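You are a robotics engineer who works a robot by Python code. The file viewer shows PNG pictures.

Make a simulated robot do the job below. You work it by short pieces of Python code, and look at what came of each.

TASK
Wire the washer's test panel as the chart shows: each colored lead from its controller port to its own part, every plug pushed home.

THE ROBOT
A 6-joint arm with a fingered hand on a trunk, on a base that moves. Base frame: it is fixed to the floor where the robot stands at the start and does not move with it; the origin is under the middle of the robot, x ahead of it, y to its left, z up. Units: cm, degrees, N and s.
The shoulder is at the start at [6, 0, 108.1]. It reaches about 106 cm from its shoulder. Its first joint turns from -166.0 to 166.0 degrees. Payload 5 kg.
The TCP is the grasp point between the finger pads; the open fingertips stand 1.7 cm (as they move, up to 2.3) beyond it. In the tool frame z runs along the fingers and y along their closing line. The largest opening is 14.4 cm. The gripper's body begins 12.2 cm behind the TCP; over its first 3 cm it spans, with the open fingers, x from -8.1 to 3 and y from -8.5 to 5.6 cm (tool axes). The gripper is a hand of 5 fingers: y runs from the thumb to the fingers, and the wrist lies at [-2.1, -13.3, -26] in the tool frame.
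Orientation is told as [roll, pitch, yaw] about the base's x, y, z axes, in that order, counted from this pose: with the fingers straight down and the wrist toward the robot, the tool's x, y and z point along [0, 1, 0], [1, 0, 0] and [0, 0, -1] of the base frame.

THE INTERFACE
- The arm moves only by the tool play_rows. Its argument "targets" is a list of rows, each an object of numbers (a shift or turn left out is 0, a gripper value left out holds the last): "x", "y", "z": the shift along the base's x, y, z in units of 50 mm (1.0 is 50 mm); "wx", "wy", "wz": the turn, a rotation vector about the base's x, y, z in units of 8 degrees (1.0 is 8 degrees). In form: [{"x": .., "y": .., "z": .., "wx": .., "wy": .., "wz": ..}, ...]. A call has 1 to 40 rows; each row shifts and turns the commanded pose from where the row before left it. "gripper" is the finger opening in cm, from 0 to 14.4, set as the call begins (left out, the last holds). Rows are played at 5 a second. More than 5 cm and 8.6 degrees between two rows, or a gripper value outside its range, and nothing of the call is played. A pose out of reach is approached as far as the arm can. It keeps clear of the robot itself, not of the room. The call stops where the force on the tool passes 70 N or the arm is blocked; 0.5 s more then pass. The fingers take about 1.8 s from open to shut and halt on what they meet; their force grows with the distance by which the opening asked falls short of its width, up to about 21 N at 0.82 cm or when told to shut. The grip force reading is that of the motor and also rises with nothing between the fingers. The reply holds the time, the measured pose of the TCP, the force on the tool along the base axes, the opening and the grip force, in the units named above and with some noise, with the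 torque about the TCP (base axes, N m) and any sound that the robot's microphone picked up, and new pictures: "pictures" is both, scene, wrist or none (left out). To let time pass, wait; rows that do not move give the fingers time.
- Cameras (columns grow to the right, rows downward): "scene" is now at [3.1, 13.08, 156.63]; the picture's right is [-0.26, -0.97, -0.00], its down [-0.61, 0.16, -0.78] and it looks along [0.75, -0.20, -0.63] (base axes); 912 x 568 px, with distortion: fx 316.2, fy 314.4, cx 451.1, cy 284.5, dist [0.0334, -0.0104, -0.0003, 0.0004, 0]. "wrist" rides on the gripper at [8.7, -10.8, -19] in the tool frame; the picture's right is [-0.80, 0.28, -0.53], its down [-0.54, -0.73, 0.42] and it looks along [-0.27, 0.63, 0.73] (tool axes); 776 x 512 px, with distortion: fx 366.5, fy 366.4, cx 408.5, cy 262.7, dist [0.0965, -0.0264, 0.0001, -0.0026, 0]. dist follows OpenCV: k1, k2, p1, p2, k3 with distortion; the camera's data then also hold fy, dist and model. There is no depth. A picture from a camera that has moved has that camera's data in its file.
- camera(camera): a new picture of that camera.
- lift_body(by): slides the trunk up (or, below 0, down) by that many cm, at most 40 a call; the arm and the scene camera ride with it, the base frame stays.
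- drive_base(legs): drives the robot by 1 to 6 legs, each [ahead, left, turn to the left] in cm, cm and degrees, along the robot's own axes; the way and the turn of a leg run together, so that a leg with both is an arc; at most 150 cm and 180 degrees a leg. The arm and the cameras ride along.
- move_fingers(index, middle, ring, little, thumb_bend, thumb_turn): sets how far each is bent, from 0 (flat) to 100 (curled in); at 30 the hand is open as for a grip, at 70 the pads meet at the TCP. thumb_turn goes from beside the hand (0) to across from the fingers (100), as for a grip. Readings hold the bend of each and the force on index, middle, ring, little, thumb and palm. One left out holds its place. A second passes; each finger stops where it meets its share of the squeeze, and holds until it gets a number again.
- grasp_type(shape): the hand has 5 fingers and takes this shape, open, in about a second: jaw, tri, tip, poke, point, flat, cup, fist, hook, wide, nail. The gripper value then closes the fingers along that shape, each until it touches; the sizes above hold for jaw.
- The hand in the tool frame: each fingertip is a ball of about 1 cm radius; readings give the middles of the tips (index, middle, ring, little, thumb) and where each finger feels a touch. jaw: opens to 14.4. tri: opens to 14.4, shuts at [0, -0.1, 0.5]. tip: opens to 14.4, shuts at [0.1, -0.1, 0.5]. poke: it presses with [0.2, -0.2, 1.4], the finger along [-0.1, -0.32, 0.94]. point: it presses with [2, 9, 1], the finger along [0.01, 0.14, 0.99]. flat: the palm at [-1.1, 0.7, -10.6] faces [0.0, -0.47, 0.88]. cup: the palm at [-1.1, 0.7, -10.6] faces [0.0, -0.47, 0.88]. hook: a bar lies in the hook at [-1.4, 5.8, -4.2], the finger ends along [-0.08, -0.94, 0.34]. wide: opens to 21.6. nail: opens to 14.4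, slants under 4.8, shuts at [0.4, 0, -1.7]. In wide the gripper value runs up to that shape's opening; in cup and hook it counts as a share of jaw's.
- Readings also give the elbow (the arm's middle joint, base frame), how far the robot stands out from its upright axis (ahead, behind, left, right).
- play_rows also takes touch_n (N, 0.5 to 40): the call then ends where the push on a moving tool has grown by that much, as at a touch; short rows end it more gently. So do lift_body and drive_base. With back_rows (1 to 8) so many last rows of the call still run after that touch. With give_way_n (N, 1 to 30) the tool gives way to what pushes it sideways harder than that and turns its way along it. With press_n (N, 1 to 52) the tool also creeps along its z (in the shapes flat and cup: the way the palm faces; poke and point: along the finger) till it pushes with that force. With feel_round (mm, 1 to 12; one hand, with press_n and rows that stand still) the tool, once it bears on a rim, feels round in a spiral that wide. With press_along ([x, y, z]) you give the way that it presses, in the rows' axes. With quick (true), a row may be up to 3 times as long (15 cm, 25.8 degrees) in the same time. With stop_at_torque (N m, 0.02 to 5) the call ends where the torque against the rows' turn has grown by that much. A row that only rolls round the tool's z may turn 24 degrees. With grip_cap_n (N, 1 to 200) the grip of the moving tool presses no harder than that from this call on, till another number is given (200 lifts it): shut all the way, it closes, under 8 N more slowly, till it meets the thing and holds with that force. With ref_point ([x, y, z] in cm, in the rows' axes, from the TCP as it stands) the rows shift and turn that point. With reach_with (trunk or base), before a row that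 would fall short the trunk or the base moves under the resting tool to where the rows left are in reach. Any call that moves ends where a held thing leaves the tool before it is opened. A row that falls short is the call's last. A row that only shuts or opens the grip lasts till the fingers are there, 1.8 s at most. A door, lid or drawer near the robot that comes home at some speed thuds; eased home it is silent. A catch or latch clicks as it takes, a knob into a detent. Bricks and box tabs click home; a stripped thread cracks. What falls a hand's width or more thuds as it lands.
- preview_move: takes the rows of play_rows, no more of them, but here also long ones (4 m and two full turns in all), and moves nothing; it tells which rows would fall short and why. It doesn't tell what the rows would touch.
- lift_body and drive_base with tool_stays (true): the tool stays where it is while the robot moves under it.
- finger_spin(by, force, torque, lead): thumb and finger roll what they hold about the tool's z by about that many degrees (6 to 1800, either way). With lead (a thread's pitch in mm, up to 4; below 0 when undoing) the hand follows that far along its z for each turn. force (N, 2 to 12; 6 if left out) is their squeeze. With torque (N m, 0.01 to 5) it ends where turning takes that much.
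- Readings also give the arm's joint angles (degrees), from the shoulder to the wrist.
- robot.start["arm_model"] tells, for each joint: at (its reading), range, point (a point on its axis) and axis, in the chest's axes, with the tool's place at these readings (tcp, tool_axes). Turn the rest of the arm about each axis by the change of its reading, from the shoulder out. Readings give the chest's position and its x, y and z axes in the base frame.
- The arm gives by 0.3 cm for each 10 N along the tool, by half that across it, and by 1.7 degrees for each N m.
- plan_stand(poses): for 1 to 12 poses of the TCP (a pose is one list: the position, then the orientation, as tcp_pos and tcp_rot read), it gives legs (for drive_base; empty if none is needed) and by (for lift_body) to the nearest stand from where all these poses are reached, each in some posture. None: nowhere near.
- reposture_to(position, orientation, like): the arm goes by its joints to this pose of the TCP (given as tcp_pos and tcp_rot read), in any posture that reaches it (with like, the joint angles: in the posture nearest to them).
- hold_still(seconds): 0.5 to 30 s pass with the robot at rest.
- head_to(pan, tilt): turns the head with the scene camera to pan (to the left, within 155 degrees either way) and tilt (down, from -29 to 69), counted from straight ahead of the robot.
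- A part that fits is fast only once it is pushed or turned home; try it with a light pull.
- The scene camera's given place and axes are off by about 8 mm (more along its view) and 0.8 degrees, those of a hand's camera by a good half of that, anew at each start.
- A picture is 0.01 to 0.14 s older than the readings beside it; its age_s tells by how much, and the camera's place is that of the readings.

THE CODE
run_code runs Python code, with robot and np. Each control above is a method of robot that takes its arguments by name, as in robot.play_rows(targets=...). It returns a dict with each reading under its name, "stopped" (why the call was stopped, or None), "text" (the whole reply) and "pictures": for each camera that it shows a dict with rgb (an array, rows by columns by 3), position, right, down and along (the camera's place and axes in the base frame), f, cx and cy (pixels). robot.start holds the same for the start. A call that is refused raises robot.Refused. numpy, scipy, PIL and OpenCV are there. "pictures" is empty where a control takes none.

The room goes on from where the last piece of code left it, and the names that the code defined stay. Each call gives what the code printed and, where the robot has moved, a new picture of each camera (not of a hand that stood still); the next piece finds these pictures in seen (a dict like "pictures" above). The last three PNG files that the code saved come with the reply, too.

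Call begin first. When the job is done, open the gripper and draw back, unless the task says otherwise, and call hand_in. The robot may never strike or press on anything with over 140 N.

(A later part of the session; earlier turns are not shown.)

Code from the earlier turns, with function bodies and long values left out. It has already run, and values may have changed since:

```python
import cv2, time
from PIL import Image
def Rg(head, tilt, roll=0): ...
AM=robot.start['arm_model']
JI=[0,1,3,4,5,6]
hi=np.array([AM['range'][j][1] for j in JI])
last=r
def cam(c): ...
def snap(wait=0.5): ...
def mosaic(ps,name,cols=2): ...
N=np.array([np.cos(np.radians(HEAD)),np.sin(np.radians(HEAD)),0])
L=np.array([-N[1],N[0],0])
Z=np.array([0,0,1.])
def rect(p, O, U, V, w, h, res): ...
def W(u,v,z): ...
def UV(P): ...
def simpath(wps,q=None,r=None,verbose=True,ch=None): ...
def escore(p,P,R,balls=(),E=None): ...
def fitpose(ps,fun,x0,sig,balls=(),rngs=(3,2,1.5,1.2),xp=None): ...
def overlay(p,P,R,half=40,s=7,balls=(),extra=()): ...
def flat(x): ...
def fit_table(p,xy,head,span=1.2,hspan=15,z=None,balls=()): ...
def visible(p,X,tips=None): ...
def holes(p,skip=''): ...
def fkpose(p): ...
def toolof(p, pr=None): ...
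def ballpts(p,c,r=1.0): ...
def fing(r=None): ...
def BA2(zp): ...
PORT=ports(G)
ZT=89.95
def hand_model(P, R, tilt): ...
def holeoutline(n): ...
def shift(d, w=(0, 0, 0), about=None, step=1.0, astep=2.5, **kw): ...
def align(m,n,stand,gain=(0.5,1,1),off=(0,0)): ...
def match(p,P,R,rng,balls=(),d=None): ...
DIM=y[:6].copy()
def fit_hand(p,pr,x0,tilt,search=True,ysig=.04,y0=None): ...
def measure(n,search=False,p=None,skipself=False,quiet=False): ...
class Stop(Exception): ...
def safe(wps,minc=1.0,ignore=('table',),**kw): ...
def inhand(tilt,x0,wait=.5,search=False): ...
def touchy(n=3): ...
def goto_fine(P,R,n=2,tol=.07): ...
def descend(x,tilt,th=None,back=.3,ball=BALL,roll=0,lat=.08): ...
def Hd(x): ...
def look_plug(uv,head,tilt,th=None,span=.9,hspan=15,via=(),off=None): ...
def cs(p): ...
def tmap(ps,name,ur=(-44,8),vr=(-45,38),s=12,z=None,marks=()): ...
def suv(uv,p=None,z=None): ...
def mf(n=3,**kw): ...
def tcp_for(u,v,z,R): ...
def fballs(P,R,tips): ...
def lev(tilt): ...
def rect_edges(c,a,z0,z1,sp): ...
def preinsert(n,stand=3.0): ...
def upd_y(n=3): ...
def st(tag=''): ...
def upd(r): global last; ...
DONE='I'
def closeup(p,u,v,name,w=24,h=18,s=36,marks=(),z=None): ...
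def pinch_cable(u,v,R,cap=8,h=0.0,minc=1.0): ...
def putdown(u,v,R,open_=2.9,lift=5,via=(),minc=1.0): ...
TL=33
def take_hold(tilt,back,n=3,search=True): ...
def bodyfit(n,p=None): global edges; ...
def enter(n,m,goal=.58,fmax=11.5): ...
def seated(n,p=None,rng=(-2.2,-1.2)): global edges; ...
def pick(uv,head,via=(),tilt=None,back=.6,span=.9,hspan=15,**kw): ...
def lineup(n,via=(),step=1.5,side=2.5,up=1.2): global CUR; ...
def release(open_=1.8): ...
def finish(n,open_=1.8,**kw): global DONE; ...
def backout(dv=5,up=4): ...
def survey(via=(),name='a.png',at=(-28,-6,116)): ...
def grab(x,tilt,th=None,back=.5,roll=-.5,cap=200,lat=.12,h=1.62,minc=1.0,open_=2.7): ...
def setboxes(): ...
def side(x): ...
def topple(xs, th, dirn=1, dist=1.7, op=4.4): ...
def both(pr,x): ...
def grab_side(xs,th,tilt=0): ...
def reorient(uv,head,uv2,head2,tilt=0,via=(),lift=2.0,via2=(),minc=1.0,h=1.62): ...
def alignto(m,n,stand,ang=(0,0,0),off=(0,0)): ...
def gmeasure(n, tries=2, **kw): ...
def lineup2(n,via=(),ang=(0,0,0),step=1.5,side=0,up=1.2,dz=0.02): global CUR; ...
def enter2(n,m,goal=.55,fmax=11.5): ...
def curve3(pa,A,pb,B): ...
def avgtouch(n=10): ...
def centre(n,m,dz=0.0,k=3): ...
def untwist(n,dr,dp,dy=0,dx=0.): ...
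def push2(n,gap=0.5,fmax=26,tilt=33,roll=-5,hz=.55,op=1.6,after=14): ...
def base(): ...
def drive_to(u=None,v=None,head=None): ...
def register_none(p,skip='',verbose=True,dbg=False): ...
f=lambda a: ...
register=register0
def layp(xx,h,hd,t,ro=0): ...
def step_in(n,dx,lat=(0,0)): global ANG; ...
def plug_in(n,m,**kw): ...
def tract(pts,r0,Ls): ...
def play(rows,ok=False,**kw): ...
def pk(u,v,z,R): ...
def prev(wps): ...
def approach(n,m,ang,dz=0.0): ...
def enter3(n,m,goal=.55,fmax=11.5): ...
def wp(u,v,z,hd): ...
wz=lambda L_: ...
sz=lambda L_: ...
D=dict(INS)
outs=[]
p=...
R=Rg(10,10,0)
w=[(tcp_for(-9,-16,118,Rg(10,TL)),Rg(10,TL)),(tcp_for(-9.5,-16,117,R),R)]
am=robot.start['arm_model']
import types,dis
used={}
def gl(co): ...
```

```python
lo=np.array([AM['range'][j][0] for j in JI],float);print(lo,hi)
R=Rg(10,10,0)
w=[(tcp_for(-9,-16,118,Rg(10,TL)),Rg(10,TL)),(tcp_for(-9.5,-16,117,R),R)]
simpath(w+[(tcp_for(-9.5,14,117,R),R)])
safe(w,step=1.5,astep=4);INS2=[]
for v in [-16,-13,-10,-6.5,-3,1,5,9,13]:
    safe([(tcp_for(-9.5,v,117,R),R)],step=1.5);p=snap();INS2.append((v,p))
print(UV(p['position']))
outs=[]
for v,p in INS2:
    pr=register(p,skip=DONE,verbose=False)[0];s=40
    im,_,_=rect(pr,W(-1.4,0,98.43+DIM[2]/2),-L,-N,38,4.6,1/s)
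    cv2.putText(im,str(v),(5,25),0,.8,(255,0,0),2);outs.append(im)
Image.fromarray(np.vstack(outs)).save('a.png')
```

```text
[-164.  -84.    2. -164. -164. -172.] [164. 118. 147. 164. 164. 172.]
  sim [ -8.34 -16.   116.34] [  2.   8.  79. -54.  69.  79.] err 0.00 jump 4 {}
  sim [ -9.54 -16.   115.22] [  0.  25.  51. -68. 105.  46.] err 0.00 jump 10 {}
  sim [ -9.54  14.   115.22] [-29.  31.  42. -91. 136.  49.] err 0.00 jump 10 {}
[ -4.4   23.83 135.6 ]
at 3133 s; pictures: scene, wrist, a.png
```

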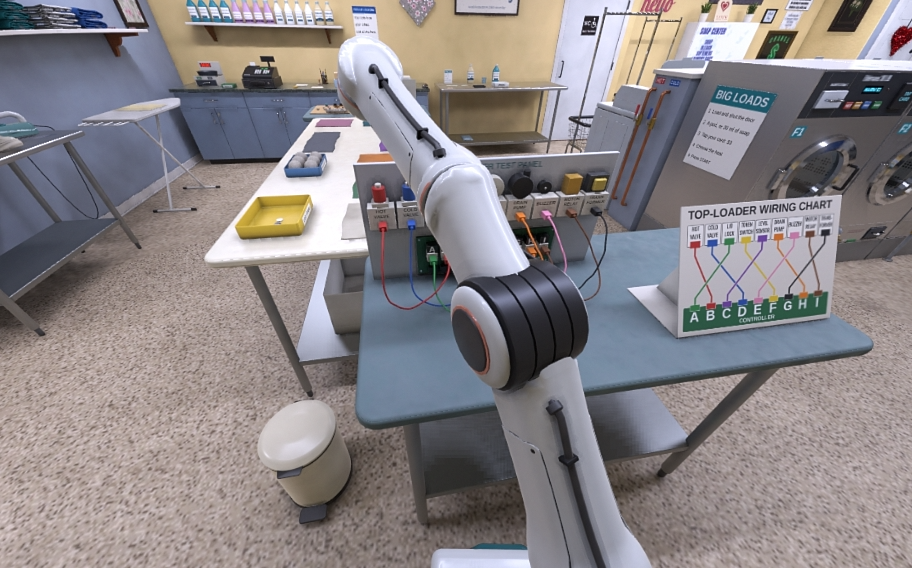

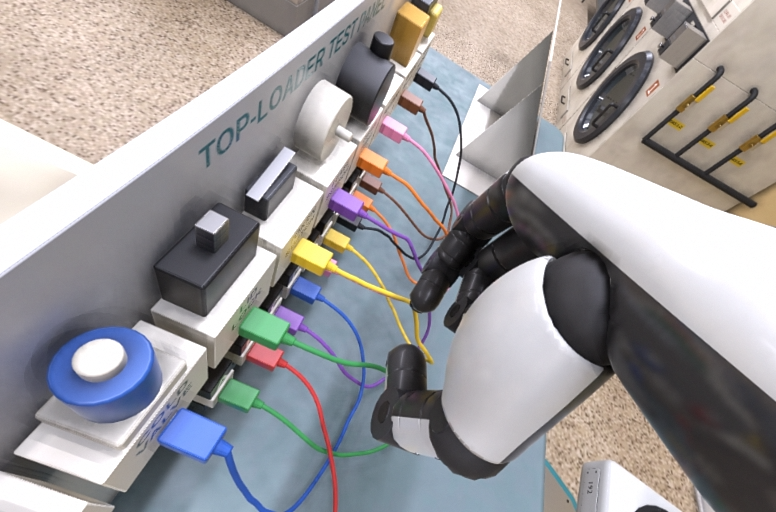

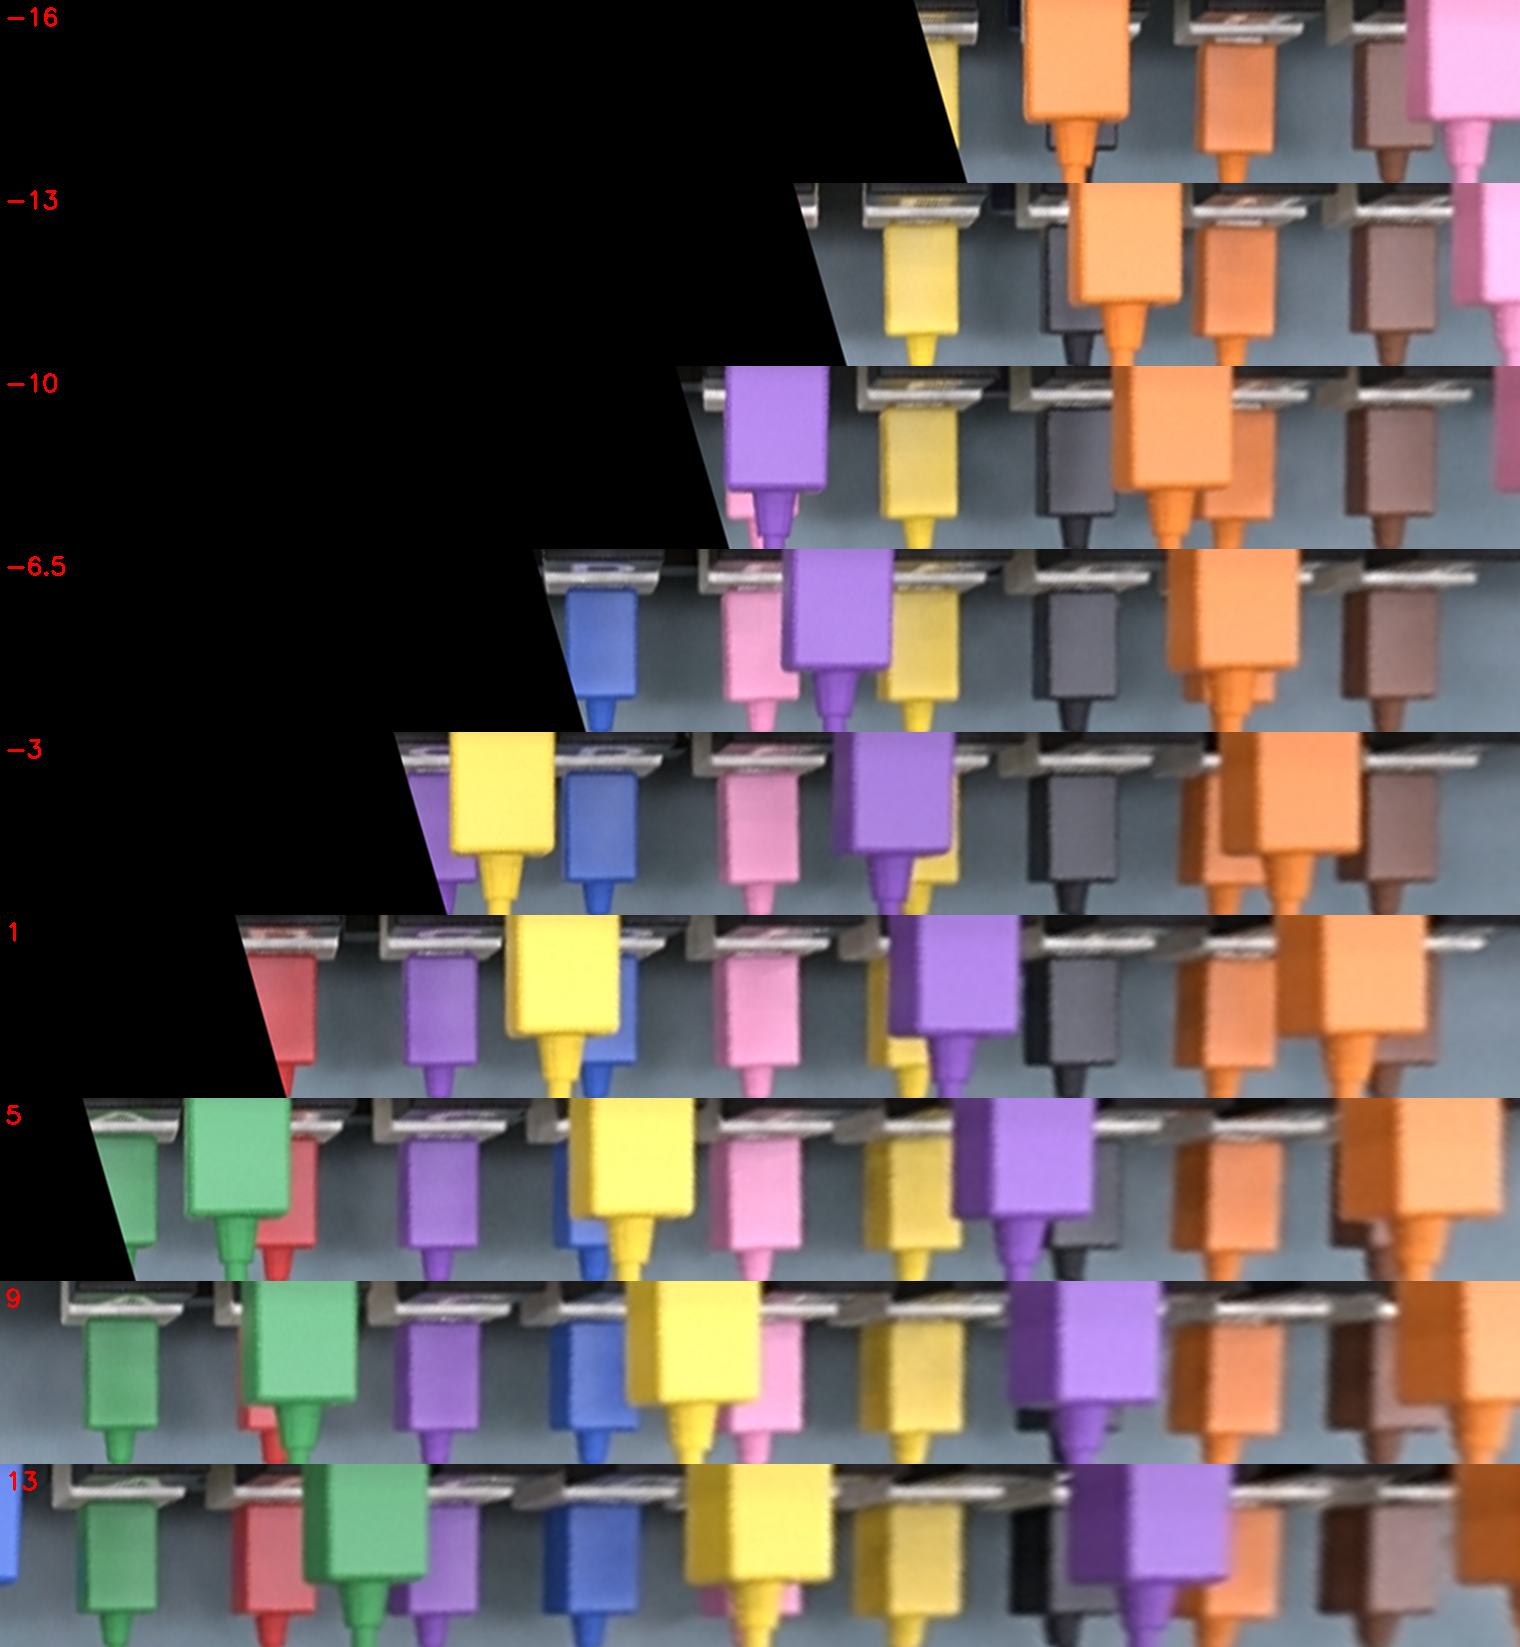

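```python
from scipy.ndimage import gaussian_filter1d as g1
tab={}
for vv,pp in INS2:
    prr=register(pp,skip=DONE,verbose=False)[0];S_=100;cpos=UV(prr['position'])
    line=''
    for n_ in 'ABCDEFGHI':
        vn=UV(PORT[n_])[1]
        # skip plugs hidden by an upper plug or out of view
        t_=(109.42-99.06)/(cpos[2]-99.06);vx=vn+.55*-1+(cpos[1]-vn)*t_
        if min(abs(vx-k_*7) for k_ in range(-4,5))<1.55 or cpos[1]-vn<-1 or cpos[1]-vn>24: line+='   .  ';continue
        im_,_,_=rect(prr,W(-1.4,vn-.6,98.43+DIM[2]/2),-L,-N,.3,4.6,1/S_);prof=im_.astype(float).mean(1);us=.9-(np.arange(len(prof))+.5)/S_
        gr=np.linalg.norm(g1(prof,5,axis=0,order=1),axis=1);sel=(us<-2.5)&(us>-3.3);ue=us[sel][gr[sel].argmax()]
        lum=g1(prof.min(1),4);sel=(us<.45)&(us>-.05);ur=us[sel][lum[sel].argmax()]
        tab.setdefault(n_,[]).append((-ue-DIM[0],ur-ue));line+=' %5.2f'%(-ue-DIM[0])
    print('%5.1f'%vv,line)
for n_,t_ in sorted(tab.items()): print(n_,len(t_),np.median(t_,0).round(3),np.std(t_,0).round(3))
```

```text
-16.0    .     .     .     .     .   -0.22   .    0.16   .  
Traceback (most recent call last):
  File "code269", line 4, in <module>
    prr=register(pp,skip=DONE,verbose=False)[0];S_=100;cpos=UV(prr['position'])
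        ~~~~~~~~^^^^^^^^^^^^^^^^^^^^^^^^^^^^
  File "code52", line 26, in register
    dv=np.r_[a*p['right']+b*p['down'],0,0,0];q=corr(p,z6,dv);best.append(((np.sqrt(egrad(q,*normals(q,X,T),np.array([0.]))[:,0])*wt).mean(),tuple(dv)))
                                                                                   ~~~~~^^^^^^^^^^^^^^^^^^^^^^^^^^^^^^^^^^
  File "code18", line 48, in egrad
    return np.linalg.norm(prof(p,uv,nn,ts+.5)-prof(p,uv,nn,ts-.5),axis=-1)
                          ~~~~^^^^^^^^^^^^^^^
TypeError: 'numpy.ndarray' object is not callable
at 3133 s; pictures: none, as the robot has not moved
```

```python
import linecache,ast
def restore(name):
    best=None
    for fn in sorted([k for k in linecache.cache if k.startswith('code') and k[4:].isdigit()],key=lambda k:int(k[4:])):
        src=''.join(linecache.getlines(fn))
        try: t=ast.parse(src)
        except Exception: continue
        for nd in t.body:
            if isinstance(nd,ast.FunctionDef) and nd.name==name: best=(fn,nd,ast.get_source_segment(src,nd))
    if best: exec(compile(ast.Module([best[1]],[]),best[0],'exec'),globals());print('restored',name,'from',best[0])
def clobbered(names):
    out={}
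    for k,f in list(globals().items()):
        if isinstance(f,types.FunctionType) and f.__code__.co_filename.startswith('code'):
            for g in gl(f.__code__)&set(names): out.setdefault(g,[]).append(k)
    return out
print(clobbered(['prof','gr','sel','lum','tab','line','us','ue','ur','vn','vx','cpos','prr','pp','vv','g1','am','used']))
restore('prof')
def rear_edges(pics):
    T={}
    for v,p in pics:
        pr=register(p,skip=DONE,verbose=False)[0];S=100;c=UV(pr['position']);ln=''
        for n in 'ABCDEFGHI':
            vn=UV(PORT[n])[1];t=(109.42-99.06)/(c[2]-99.06);vx=vn-.6+(c[1]-vn)*t
            if min(abs(vx-k*7) for k in range(-4,5))<1.4 or c[1]-vn<1 or c[1]-vn>24: ln+='   .  ';continue
            im,_,_=rect(pr,W(-1.4,vn-.6,98.43+DIM[2]/2),-L,-N,.3,4.6,1/S);f=im.astype(float).mean(1);u=.9-(np.arange(len(f))+.5)/S
            g=np.linalg.norm(g1(f,5,axis=0,order=1),axis=1);k=(u<-2.5)&(u>-3.3);ue=u[k][g[k].argmax()]
            l=g1(f.min(1),4);k=(u<.45)&(u>-.05);ur=u[k][l[k].argmax()]
            T.setdefault(n,[]).append((-ue-DIM[0],ur-ue));ln+=' %5.2f'%(-ue-DIM[0])
        print('%5.1f'%v,ln)
    for n,t in sorted(T.items()): print(n,len(t),np.median(t,0).round(3),np.std(t,0).round(3))
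rear_edges(INS2)
```

```text
{'prof': ['egrad']}
restored prof from code18
-16.0    .     .     .     .     .     .     .    0.16   .  
-13.0    .     .     .     .     .    0.14   .    0.17   .  
-10.0    .     .     .     .     .    0.13   .    0.15  0.18
 -6.5    .     .     .     .     .    0.13  0.03   .    0.17
 -3.0    .     .     .    0.01  0.10   .    0.17   .     .  
  1.0    .     .    0.04   .    0.11   .    0.19   .     .  
  5.0    .    0.02  0.05   .    0.12   .     .     .     .  
  9.0  -0.03   .    0.04   .    0.11  0.13   .     .     .  
 13.0  -0.03   .    0.04  0.02   .     .     .     .     .  
A 2 [-0.03  2.9 ] [0.   0.01]
B 1 [0.02 2.97] [0. 0.]
C 4 [0.04 2.98] [0.   0.01]
D 2 [0.01 2.96] [0.01 0.01]
E 4 [0.11 3.03] [0.01 0.01]
F 4 [0.13 3.05] [0.   0.01]
G 3 [0.17 3.09] [0.07 0.08]
H 3 [0.16 3.08] [0.01 0.01]
I 2 [0.17 3.09] [0.01 0.01]
at 3133 s; pictures: none, as the robot has not moved
```

```python
def scan(vs,tilt=3,u=-9.8,z=116,k=3):
    R=Rg(10,tilt,0);out=[]
    for v in vs:
        safe([(tcp_for(u,v,z,R),R)],step=1.5,astep=3,touch_n=None) if False else safe([(tcp_for(u,v,z,R),R)],step=1.5,astep=3)
        p=snap();acc=p['rgb'].astype(float)
        for i in range(k-1): acc+=cam('wrist')['rgb']
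        p['rgb']=(acc/k).round().astype('u1');out.append((v,p))
    return out
def strips(pics,name='a.png',s=44):
    o=[]
    for v,p in pics:
        pr=register(p,skip=DONE,verbose=False)[0]
        im,_,_=rect(pr,W(-1.2,0,98.43+DIM[2]/2),-L,-N,36,4.0,1/s);cv2.putText(im,'%g u%.1f'%(v,UV(pr['position'])[0]),(5,25),0,.7,(255,0,0),2);o.append(im)
    Image.fromarray(np.vstack(o)).save(name)
Rs=Rg(10,3,0);ws=[(tcp_for(-9.8,7,116,Rs),Rs),(tcp_for(-9.8,-17,116,Rs),Rs)];simpath(ws)
if prev(ws):
    INS3=scan([7.5,2.5,-1,-4,-8,-12,-14.5,-19]);strips(INS3)
```

```text
sim [-10.06   7.   114.23] [-22.  32.  40. -92. 139.  37.] err 0.00 jump 7 {}
  sim [-10.06 -17.   114.23] [  1.  32.  41. -75. 116.  34.] err 0.00 jump 7 {}
 preview 5 every row is in reach
at 3146 s; pictures: scene, wrist, a.png
```

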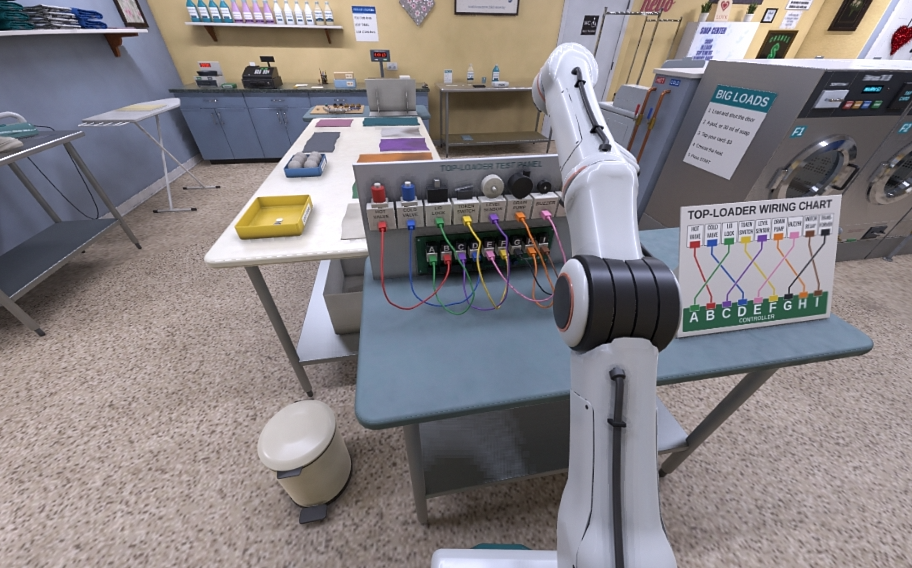

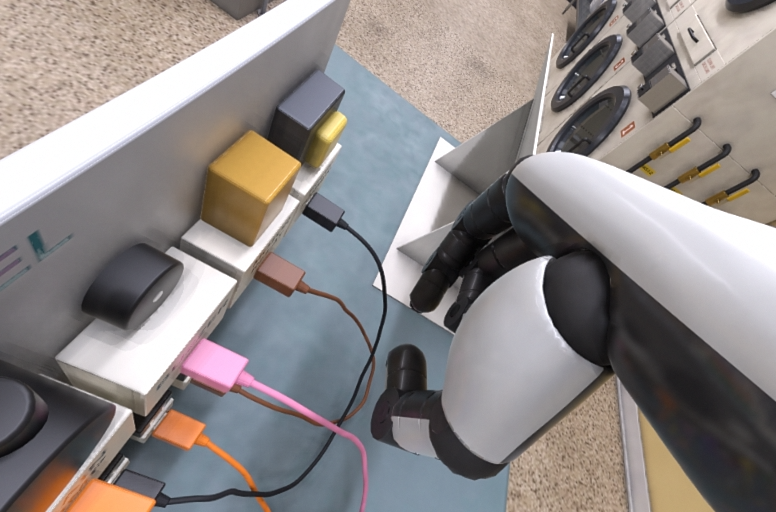

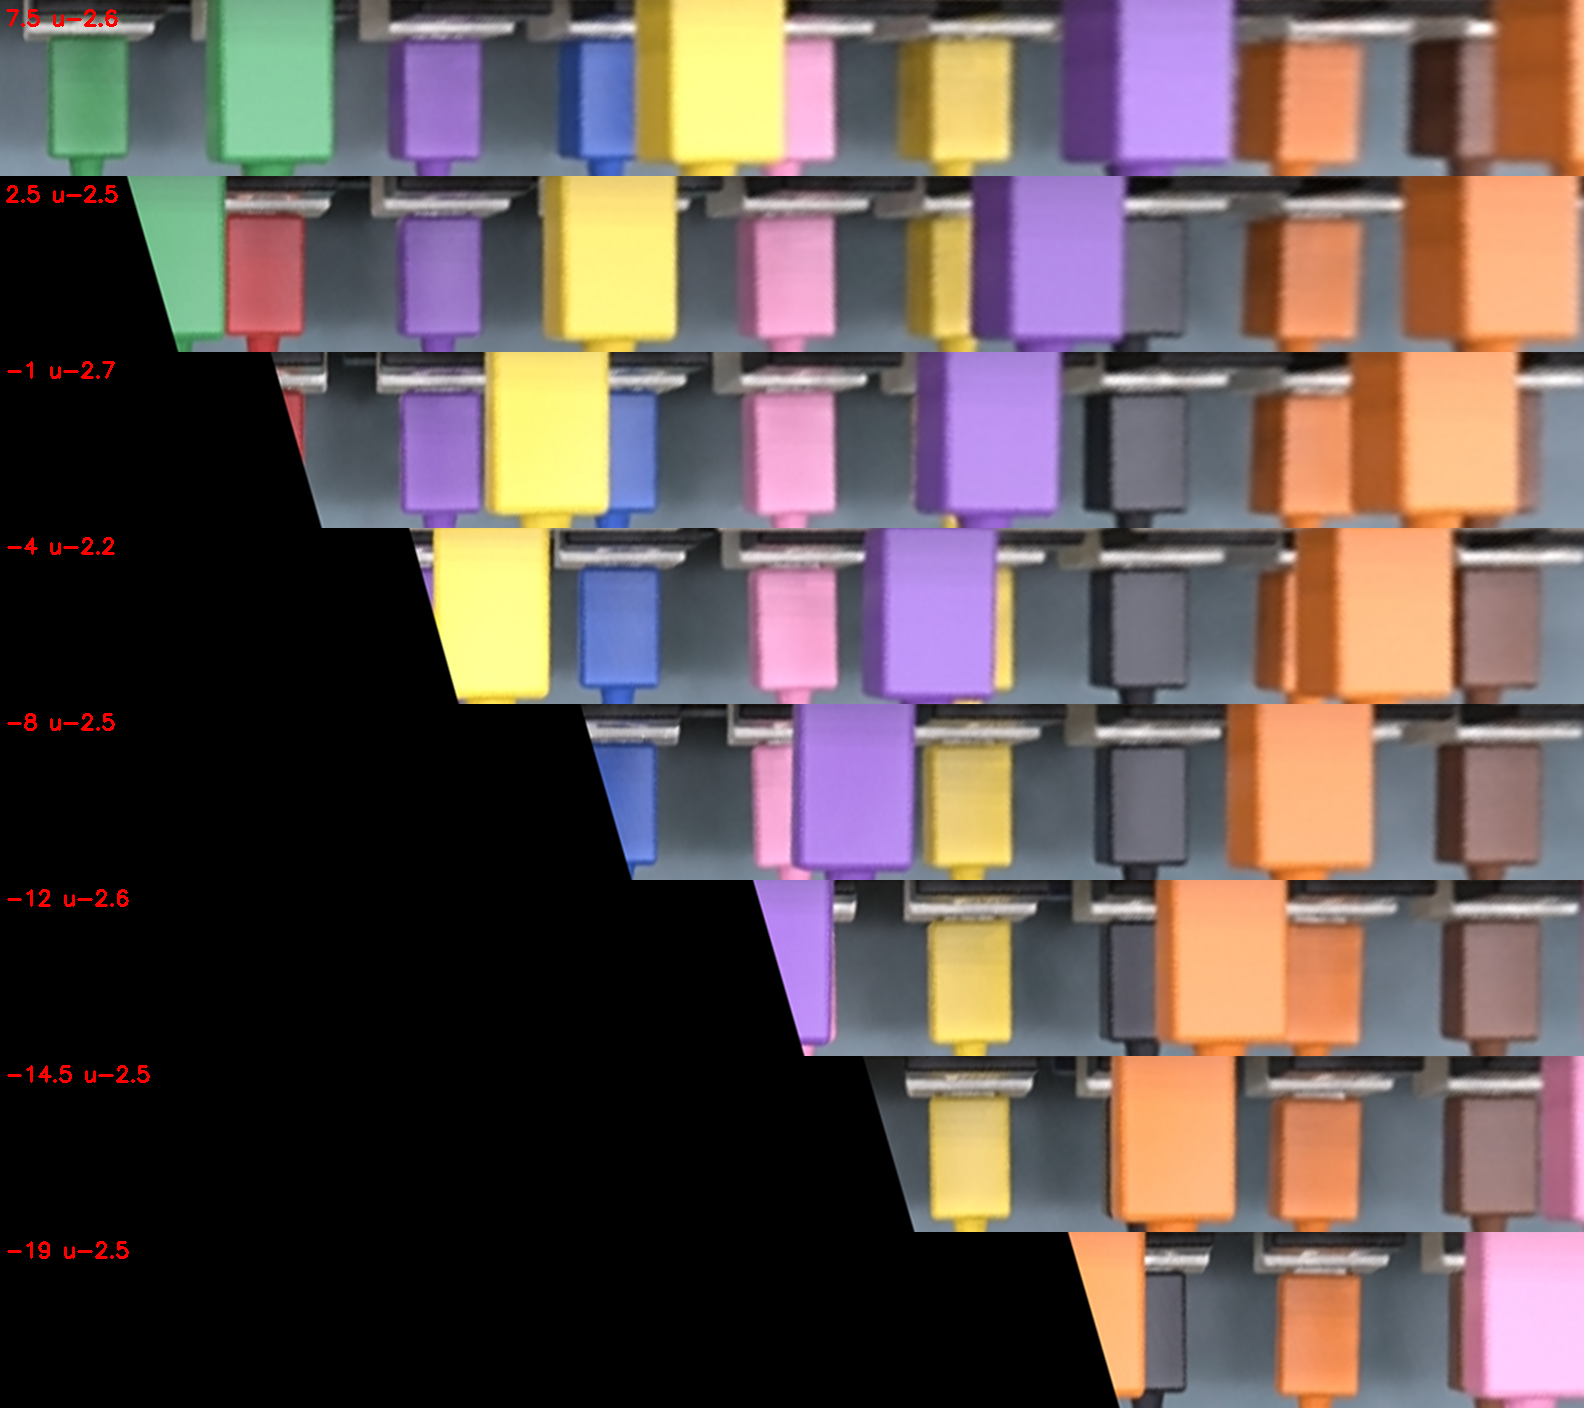

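```python
safe([(W(-20,-16,120),Rg(10,15)),(W(-26,-12,120),Rg(50,15)),(W(-28,-12,118),Rg(85,8))],step=2.5,astep=5)
pS=snap();sS=cam('scene')
upd(robot.grasp_type(shape='point'));print(np.array(last['fingertips']),{k:v for k,v in last.items() if 'bend' in k});pa_=snap()
upd(robot.move_fingers(index=0));print(np.array(last['fingertips']),{k:v for k,v in last.items() if 'bend' in k});pb_=snap();sb_=cam('scene')
mosaic([pa_['rgb'],pb_['rgb']],'a.png',2)
Image.fromarray(pS['rgb'][120:400,200:500]).resize((1200,1120),Image.LANCZOS).save('b.png')
Image.fromarray(sS['rgb'][195:355,440:640]).resize((1200,960),Image.LANCZOS).save('c.png')
```

```text
[[ 2.    9.29 -0.23]
 [-1.47 -1.02 -7.34]
 [-3.47 -1.51 -8.27]
 [-5.23 -1.52 -8.79]
 [ 2.59  4.77 -3.91]] {'bend': [26.0, 97.0, 97.0, 96.0, 98.0, 59.0]}
[[ 1.59 12.17 -1.89]
 [-1.46 -0.97 -8.17]
 [-3.48 -1.29 -8.86]
 [-5.15 -1.37 -9.55]
 [ 2.48  4.38 -3.78]] {'bend': [10.0, 100.0, 100.0, 100.0, 99.0, 87.0]}
at 3155 s; pictures: scene, wrist, a.png, b.png, c.png
```

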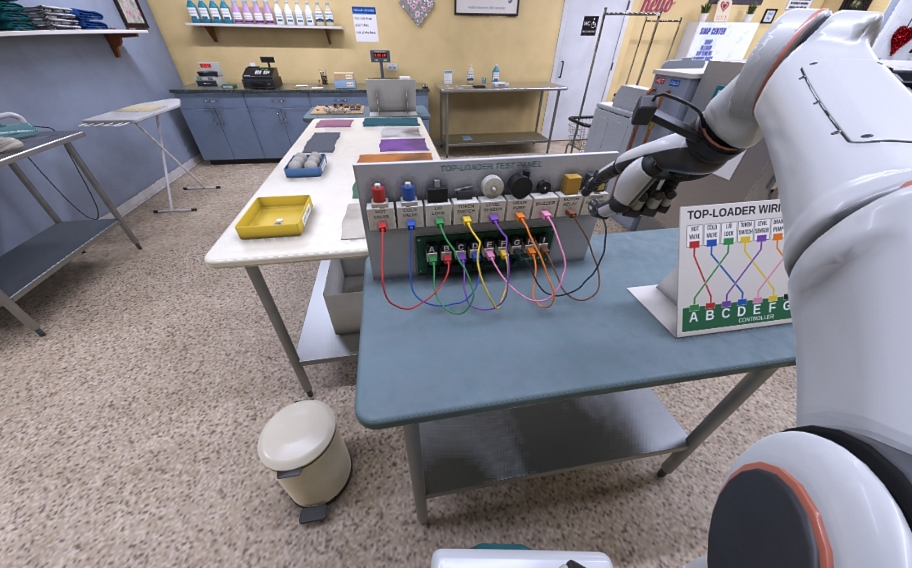

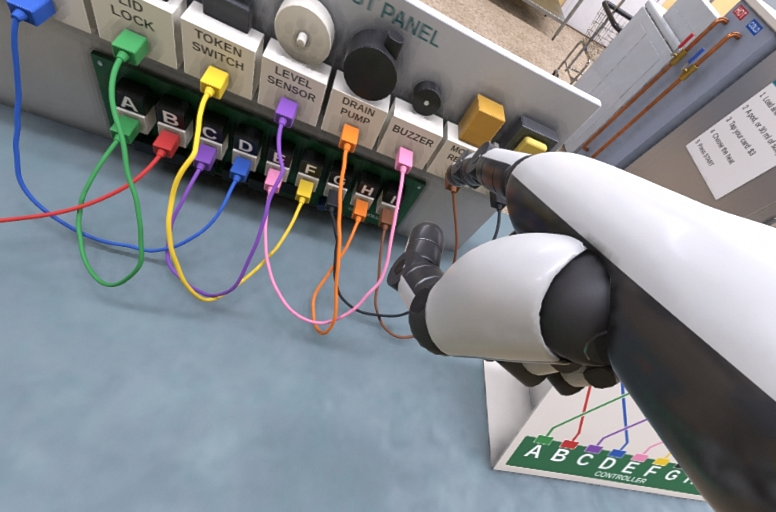

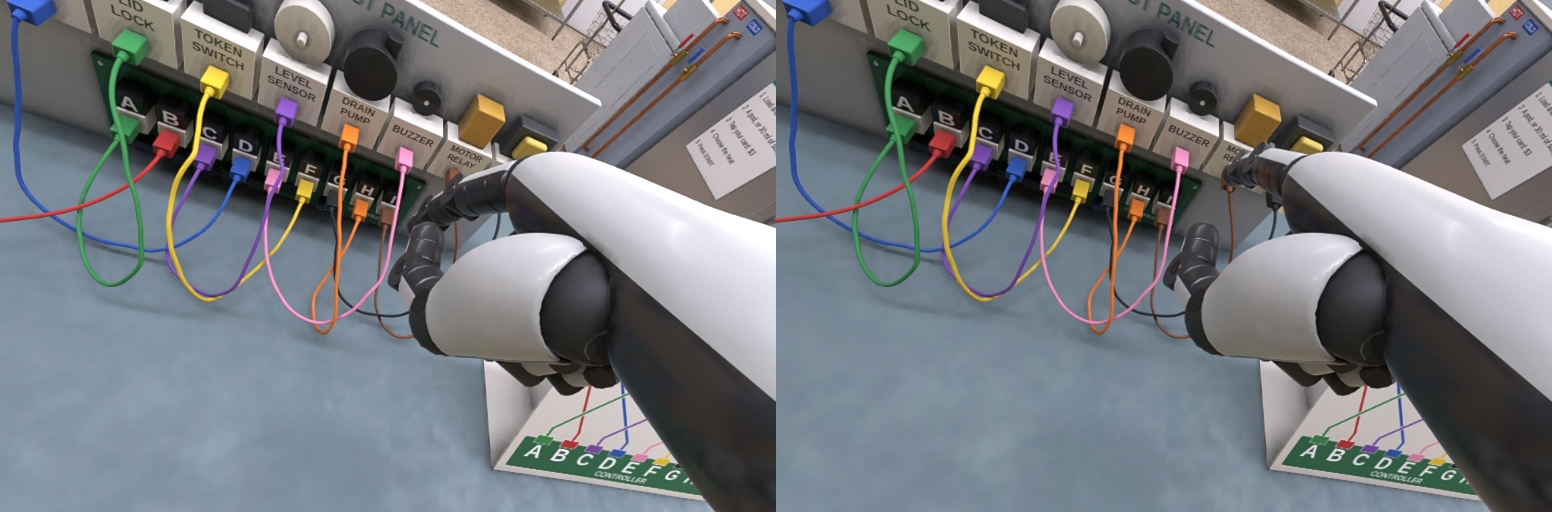

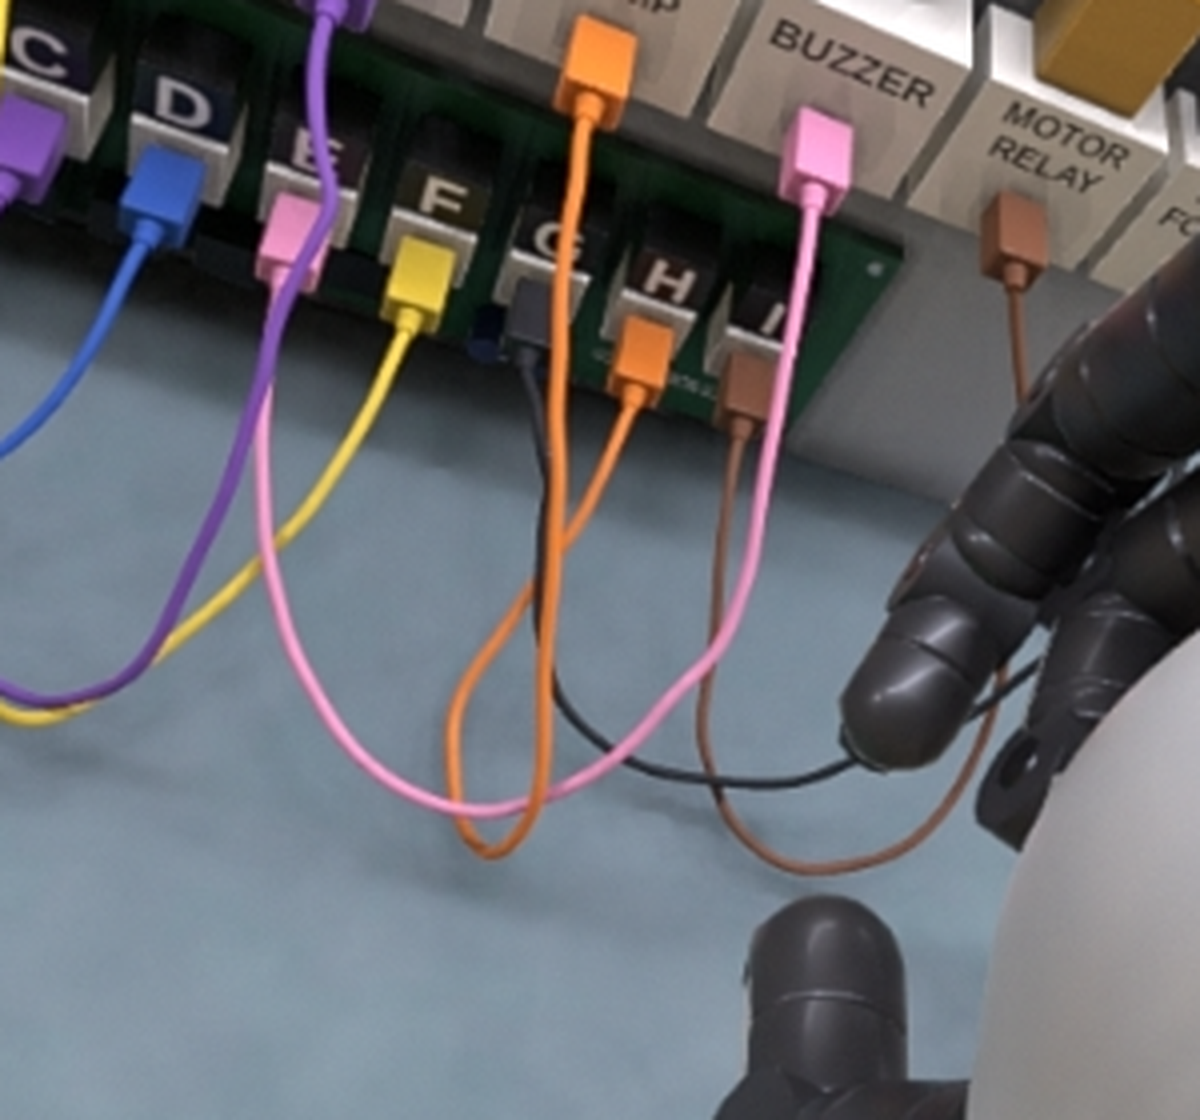

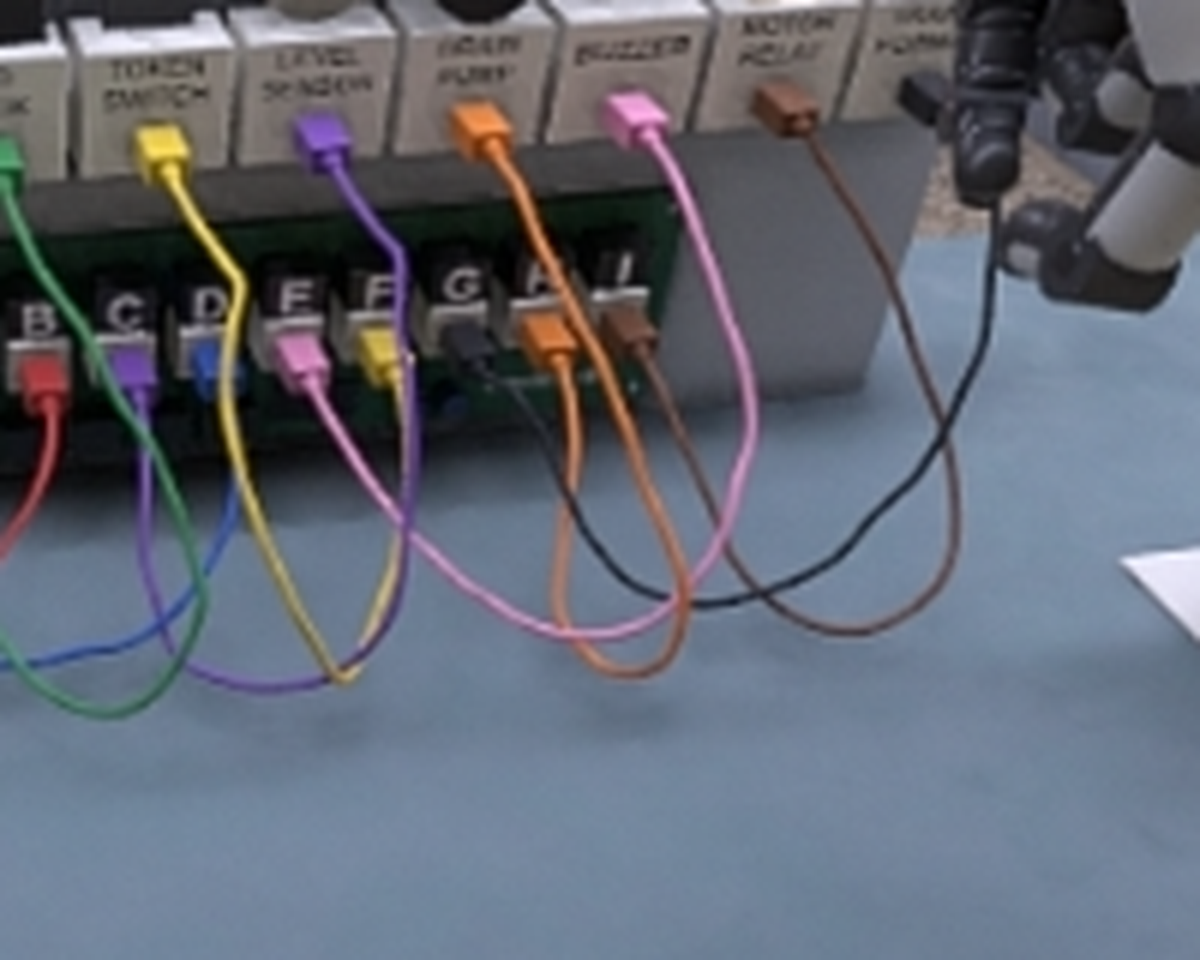

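```python
upd(robot.move_fingers(index=0));upd(robot.hold_still(seconds=1));print(np.array(last['fingertips']),last['bend'])
pw=register(pS,skip=DONE,verbose=False)[0];ps=cs(sS)
wz=lambda L_:[(200+a/4-.375,120+b/4-.375) for a,b in L_]
print('pink');curve3(pw,wz([(262,450),(290,660),(370,775),(480,812),(600,775),(700,670),(755,540),(790,350)]),ps,sz([(320,390),(400,520),(480,595),(570,635),(660,612),(720,540),(752,440),(735,330),(690,200),(660,140)]))
print('orange');curve3(pw,wz([(590,490),(500,640),(450,740),(490,855),(542,780),(552,600),(565,300)]),ps,sz([(570,380),(574,480),(558,580),(580,650),(625,677),(672,650),(685,590),(655,490),(610,380),(545,260),(500,160)]))
print('black');curve3(pw,wz([(545,450),(560,700),(640,765),(750,785),(850,765),(1020,675)]),ps,sz([(510,390),(560,480),(610,560),(700,603),(800,582),(880,515),(945,440),(985,340),(998,220),(965,125)]))
print('brown');curve3(pw,wz([(720,540),(703,730),(740,835),(820,870),(920,835),(990,730),(1020,380)]),ps,sz([(660,390),(700,470),(730,560),(790,615),(860,632),(925,600),(957,520),(945,420),(890,280),(810,140)]))
```

```text
[[ 1.73 13.58 -3.47]
 [-1.46 -0.97 -8.17]
 [-3.48 -1.29 -8.86]
 [-5.15 -1.37 -9.55]
 [ 2.48  4.38 -3.78]] [0.0, 100.0, 100.0, 100.0, 99.0, 87.0]
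pink
[265. 232.] [(np.float64(0.6), [-9.3, -1.0, 97.6]), (np.float64(8.8), [-25.1, -2.5, 120.5])]
[272. 285.] [(np.float64(1.8), [-15.2, -3.6, 95.8]), (np.float64(7.6), [-26.8, -3.6, 118.0])]
[292. 313.] [(np.float64(2.9), [-18.0, -6.7, 95.1]), (np.float64(6.9), [-26.8, -5.3, 114.8])]
[320. 323.] [(np.float64(3.9), [-19.0, -9.9, 96.4]), (np.float64(6.1), [-24.9, -7.9, 110.0])]
[350. 313.] [(np.float64(5.0), [-18.3, -12.6, 99.3])]
[375. 287.] [(np.float64(4.3), [-5.9, -19.3, 85.7]), (np.float64(5.9), [-15.1, -14.8, 101.1])]
[388. 255.] [(np.float64(3.0), [24.0, -31.2, 55.6]), (np.float64(6.8), [-12.0, -15.1, 104.0])]
[397. 207.] [(np.float64(1.5), [83.0, -46.8, 14.7]), (np.float64(7.9), [-8.0, -14.2, 108.1])]
orange
[347. 242.] [(np.float64(0.5), [-6.9, -11.2, 97.3]), (np.float64(8.0), [-10.9, -10.2, 102.6])]
[325. 280.] [(np.float64(1.8), [-10.9, -9.9, 92.6]), (np.float64(7.4), [-17.5, -8.4, 104.0])]
[312. 305.] [(np.float64(2.7), [-14.8, -9.1, 92.1]), (np.float64(7.0), [-20.7, -7.7, 104.1])]
[322. 333.] [(np.float64(4.9), [-19.5, -10.7, 94.7])]
[335. 315.] [(np.float64(4.1), [-13.4, -13.2, 87.7]), (np.float64(6.2), [-18.0, -11.3, 97.5])]
[338. 270.] [(np.float64(1.7), [-7.5, -11.8, 90.7]), (np.float64(7.5), [-14.7, -9.8, 102.1])]
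[341. 195.] [(np.float64(9.0), [-7.9, -7.8, 106.9])]
black
[336. 232.] [(np.float64(0.3), [-5.8, -9.4, 97.2])]
[340. 295.] [(np.float64(2.3), [-13.2, -12.2, 93.8])]
[360. 311.] [(np.float64(3.1), [-14.2, -15.6, 92.4])]
[387. 316.] [(np.float64(4.0), [-14.4, -19.5, 93.1]), (np.float64(8.8), [-29.2, -9.3, 122.2])]
[412. 311.] [(np.float64(4.8), [-13.9, -22.3, 95.6]), (np.float64(8.4), [-27.1, -11.8, 119.6])]
[455. 288.] [(np.float64(6.2), [-9.4, -28.3, 97.3]), (np.float64(7.4), [-18.2, -20.6, 110.1])]
brown
[380. 255.] [(np.float64(0.4), [-7.3, -16.1, 97.2]), (np.float64(8.8), [-22.4, -9.9, 117.8])]
[375. 302.] [(np.float64(2.1), [-12.4, -17.7, 92.6]), (np.float64(8.1), [-25.3, -10.5, 116.1])]
[385. 328.] [(np.float64(3.3), [-15.8, -19.7, 92.1]), (np.float64(7.6), [-25.7, -12.4, 113.2])]
[405. 337.] [(np.float64(4.5), [-16.7, -22.6, 92.5]), (np.float64(7.0), [-23.8, -16.1, 108.3])]
[430. 328.] [(np.float64(6.0), [-17.1, -23.8, 98.0])]
[447. 302.] [(np.float64(4.9), [0.3, -38.3, 77.3]), (np.float64(6.4), [-10.7, -28.2, 95.1])]
[455. 215.] [(np.float64(0.8), [69.2, -65.6, 36.1]), (np.float64(8.6), [-4.4, -22.9, 106.7])]
at 3157 s; pictures: scene, wrist
```

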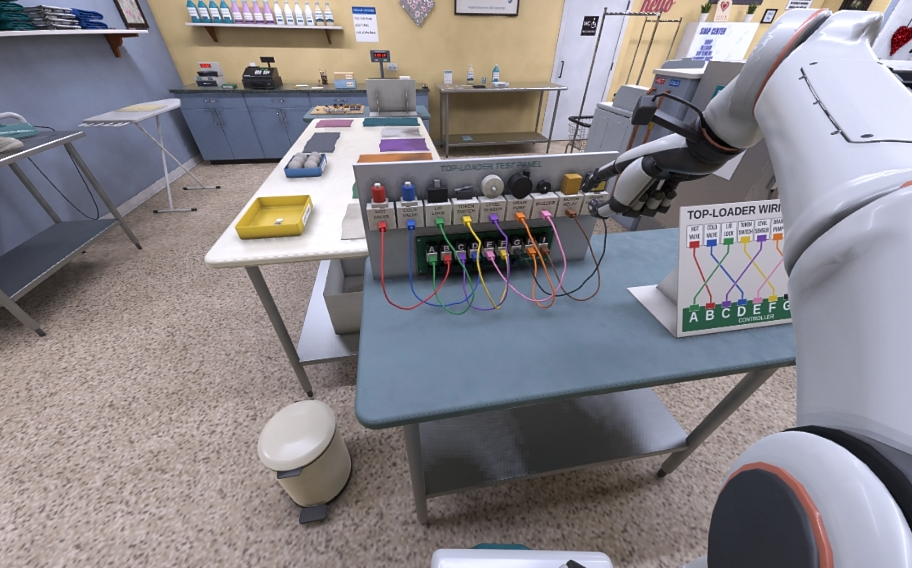

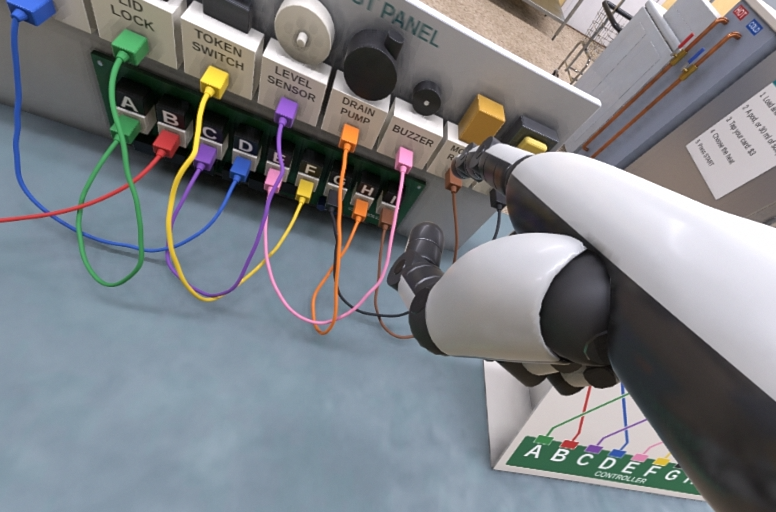

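```python
TT=np.mean([np.array(upd(robot.hold_still(seconds=.5))['fingertips']) for i in range(4)],0);print(TT.round(2));PT=TT[0]
FA=np.array([0,.88,.47]);FA/=np.linalg.norm(FA)
def seg(a,b,r,n=4): return [(np.array(a)+(np.array(b)-np.array(a))*t,r) for t in np.linspace(0,1,n)]
HP=seg(PT-2*FA,[1.7,4.8,-8.2],1.2,6)+seg([2.5,4.4,-3.8],[2.5,1.5,-1.9],1.2,3)+seg([2.5,1.5,-1.9],[2,-2.5,-4],1.4,3)+seg([2,-2.5,-4],[1,-4,-11],2.4,4)
for xx,dy,dz in [(-1.2,0,0),(-3.6,-.4,-.4),(-5.9,-1.6,-1.4)]:
    HP+=seg([xx,5+dy,-8+dz],[xx,2.7+dy,-3.8+dz],1.3,3)+seg([xx,2.7+dy,-3.8+dz],[xx,-.2+dy,-5.2+dz],1.2,3)
for xx in (1,-2.3,-5.6): HP+=seg([xx,3.3,-9.3],[xx*.6-.8,-5,-15],2.3,5)
HP+=seg([-2,-5,-16],[-2.1,-11,-23],4,3)+[(np.array([8.7,-10.8,-19.]),3.2)]
def dens(pts):
    pts=np.array(pts,float);return np.vstack([np.linspace(a,b,6) for a,b in zip(pts[:-1],pts[1:])])
CB={'pink':dens([(-3.7,-14,109.4),(-8,-14.2,108.1),(-12,-15.1,104),(-15.1,-14.8,101.1),(-18.3,-12.6,99.3),(-19,-9.9,96.4),(-18,-6.7,95.1),(-15.2,-3.6,95.8),(-9.3,-1,97.6)]),
'orange':dens([(-3.7,-7,109.4),(-7.9,-7.8,106.9),(-14.7,-9.8,102.1),(-18,-11.3,97.5),(-19.5,-10.7,94.7),(-14.8,-9.1,92.1),(-10.9,-9.9,93),(-6.9,-11.2,97.3)]),
'black':dens([(-5.8,-9.4,97.2),(-13.2,-12.2,93.8),(-14.2,-15.6,92.4),(-14.4,-19.5,93.1),(-13.9,-22.3,95.6),(-12.5,-26,100),(-9.5,-28,105.5),(-6,-28.3,108.8),(-3.7,-28,109.4)]),
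'brown':dens([(-3.7,-16,98.4),(-7.3,-16.1,97.2),(-12.4,-17.7,92.6),(-15.8,-19.7,92.1),(-16.7,-22.6,92.5),(-15.5,-25,96.5),(-12,-24.5,101),(-7.5,-22.5,106.7),(-3.7,-21,109.4)])}
def Rpoint(yaw,el,ro):
    # finger axis: yaw to the left of N, el downward; ro=0 palm down, ro>0 palm turning to the right
    d=np.cos(np.radians(el))*(np.cos(np.radians(yaw))*N+np.sin(np.radians(yaw))*L)-np.sin(np.radians(el))*Z
    dn=-Z-(-Z@d)*d;dn/=np.linalg.norm(dn);rt=np.cross(dn,d);rt*=np.sign(-rt@L)
    pm=np.cos(np.radians(ro))*dn+np.sin(np.radians(ro))*rt;PM=np.array([0,-FA[2],FA[1]])
    return np.c_[d,pm,np.cross(d,pm)]@np.c_[FA,PM,np.cross(FA,PM)].T,d
def cabclear(c,R,d,backs=(0,2,4,6,8,11,14)):
    X=np.array([c+R@(a-PT)-b*d for b in backs for a,r in HP]);r=np.array([r for b in backs for a,r in HP]);U=UV(X)
    o={k:round(float((np.linalg.norm(U[:,None]-v[None],axis=2)-r[:,None]).min()-.2),1) for k,v in CB.items()};o['table']=round(float((U[:,2]-r).min()-ZT),1);return o
cH=PORT['H']-(DIM[0]+1.0)*N-1.15*L+.8*Z
cand=[]
for yaw in (5,12,18,24,30):
    for el in (5,12,20,28):
        for ro in (-30,0,30,60,90,120):
            R_,d_=Rpoint(yaw,el,ro);o=cabclear(cH,R_,d_);cand.append((min(o.values()),yaw,el,ro,o))
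for c_ in sorted(cand,key=lambda c:-c[0])[:14]: print(c_)
```

```text
[[ 1.73 13.58 -3.47]
 [-1.46 -0.97 -8.17]
 [-3.48 -1.29 -8.86]
 [-5.15 -1.37 -9.55]
 [ 2.48  4.38 -3.78]]
(-0.2, 5, 28, 90, {'pink': -0.2, 'orange': 2.4, 'black': 3.5, 'brown': 1.8, 'table': 9.0})
(-0.2, 18, 20, 30, {'pink': -0.2, 'orange': 2.5, 'black': 0.7, 'brown': -0.1, 'table': 5.1})
(-0.4, 5, 20, 90, {'pink': -0.4, 'orange': 1.9, 'black': 3.4, 'brown': 1.8, 'table': 8.8})
(-0.4, 5, 20, 120, {'pink': -0.4, 'orange': 1.5, 'black': 3.4, 'brown': 2.0, 'table': 8.8})
(-0.4, 5, 28, 0, {'pink': -0.4, 'orange': 1.0, 'black': 3.0, 'brown': 1.8, 'table': 6.3})
(-0.4, 5, 28, 30, {'pink': -0.4, 'orange': 2.4, 'black': 3.5, 'brown': 2.1, 'table': 6.8})
(-0.4, 5, 28, 120, {'pink': -0.4, 'orange': 2.1, 'black': 3.5, 'brown': 1.9, 'table': 9.0})
(-0.4, 18, 20, 60, {'pink': -0.4, 'orange': 2.5, 'black': 0.8, 'brown': -0.1, 'table': 7.3})
(-0.5, 18, 12, 60, {'pink': -0.5, 'orange': 2.3, 'black': -0.3, 'brown': -0.4, 'table': 5.8})
(-0.5, 24, 28, 90, {'pink': 0.1, 'orange': 2.8, 'black': 1.3, 'brown': -0.5, 'table': 9.0})
(-0.6, 5, 28, 60, {'pink': -0.6, 'orange': 2.4, 'black': 3.3, 'brown': 2.1, 'table': 8.8})
(-0.6, 18, 12, 30, {'pink': -0.2, 'orange': 2.3, 'black': -0.0, 'brown': -0.6, 'table': 3.6})
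(-0.6, 18, 20, 90, {'pink': -0.6, 'orange': 2.5, 'black': 1.8, 'brown': -0.2, 'table': 8.8})
(-0.6, 18, 28, 0, {'pink': -0.6, 'orange': 2.7, 'black': 0.6, 'brown': -0.5, 'table': 6.3})
at 3159 s; pictures: scene, wrist
```

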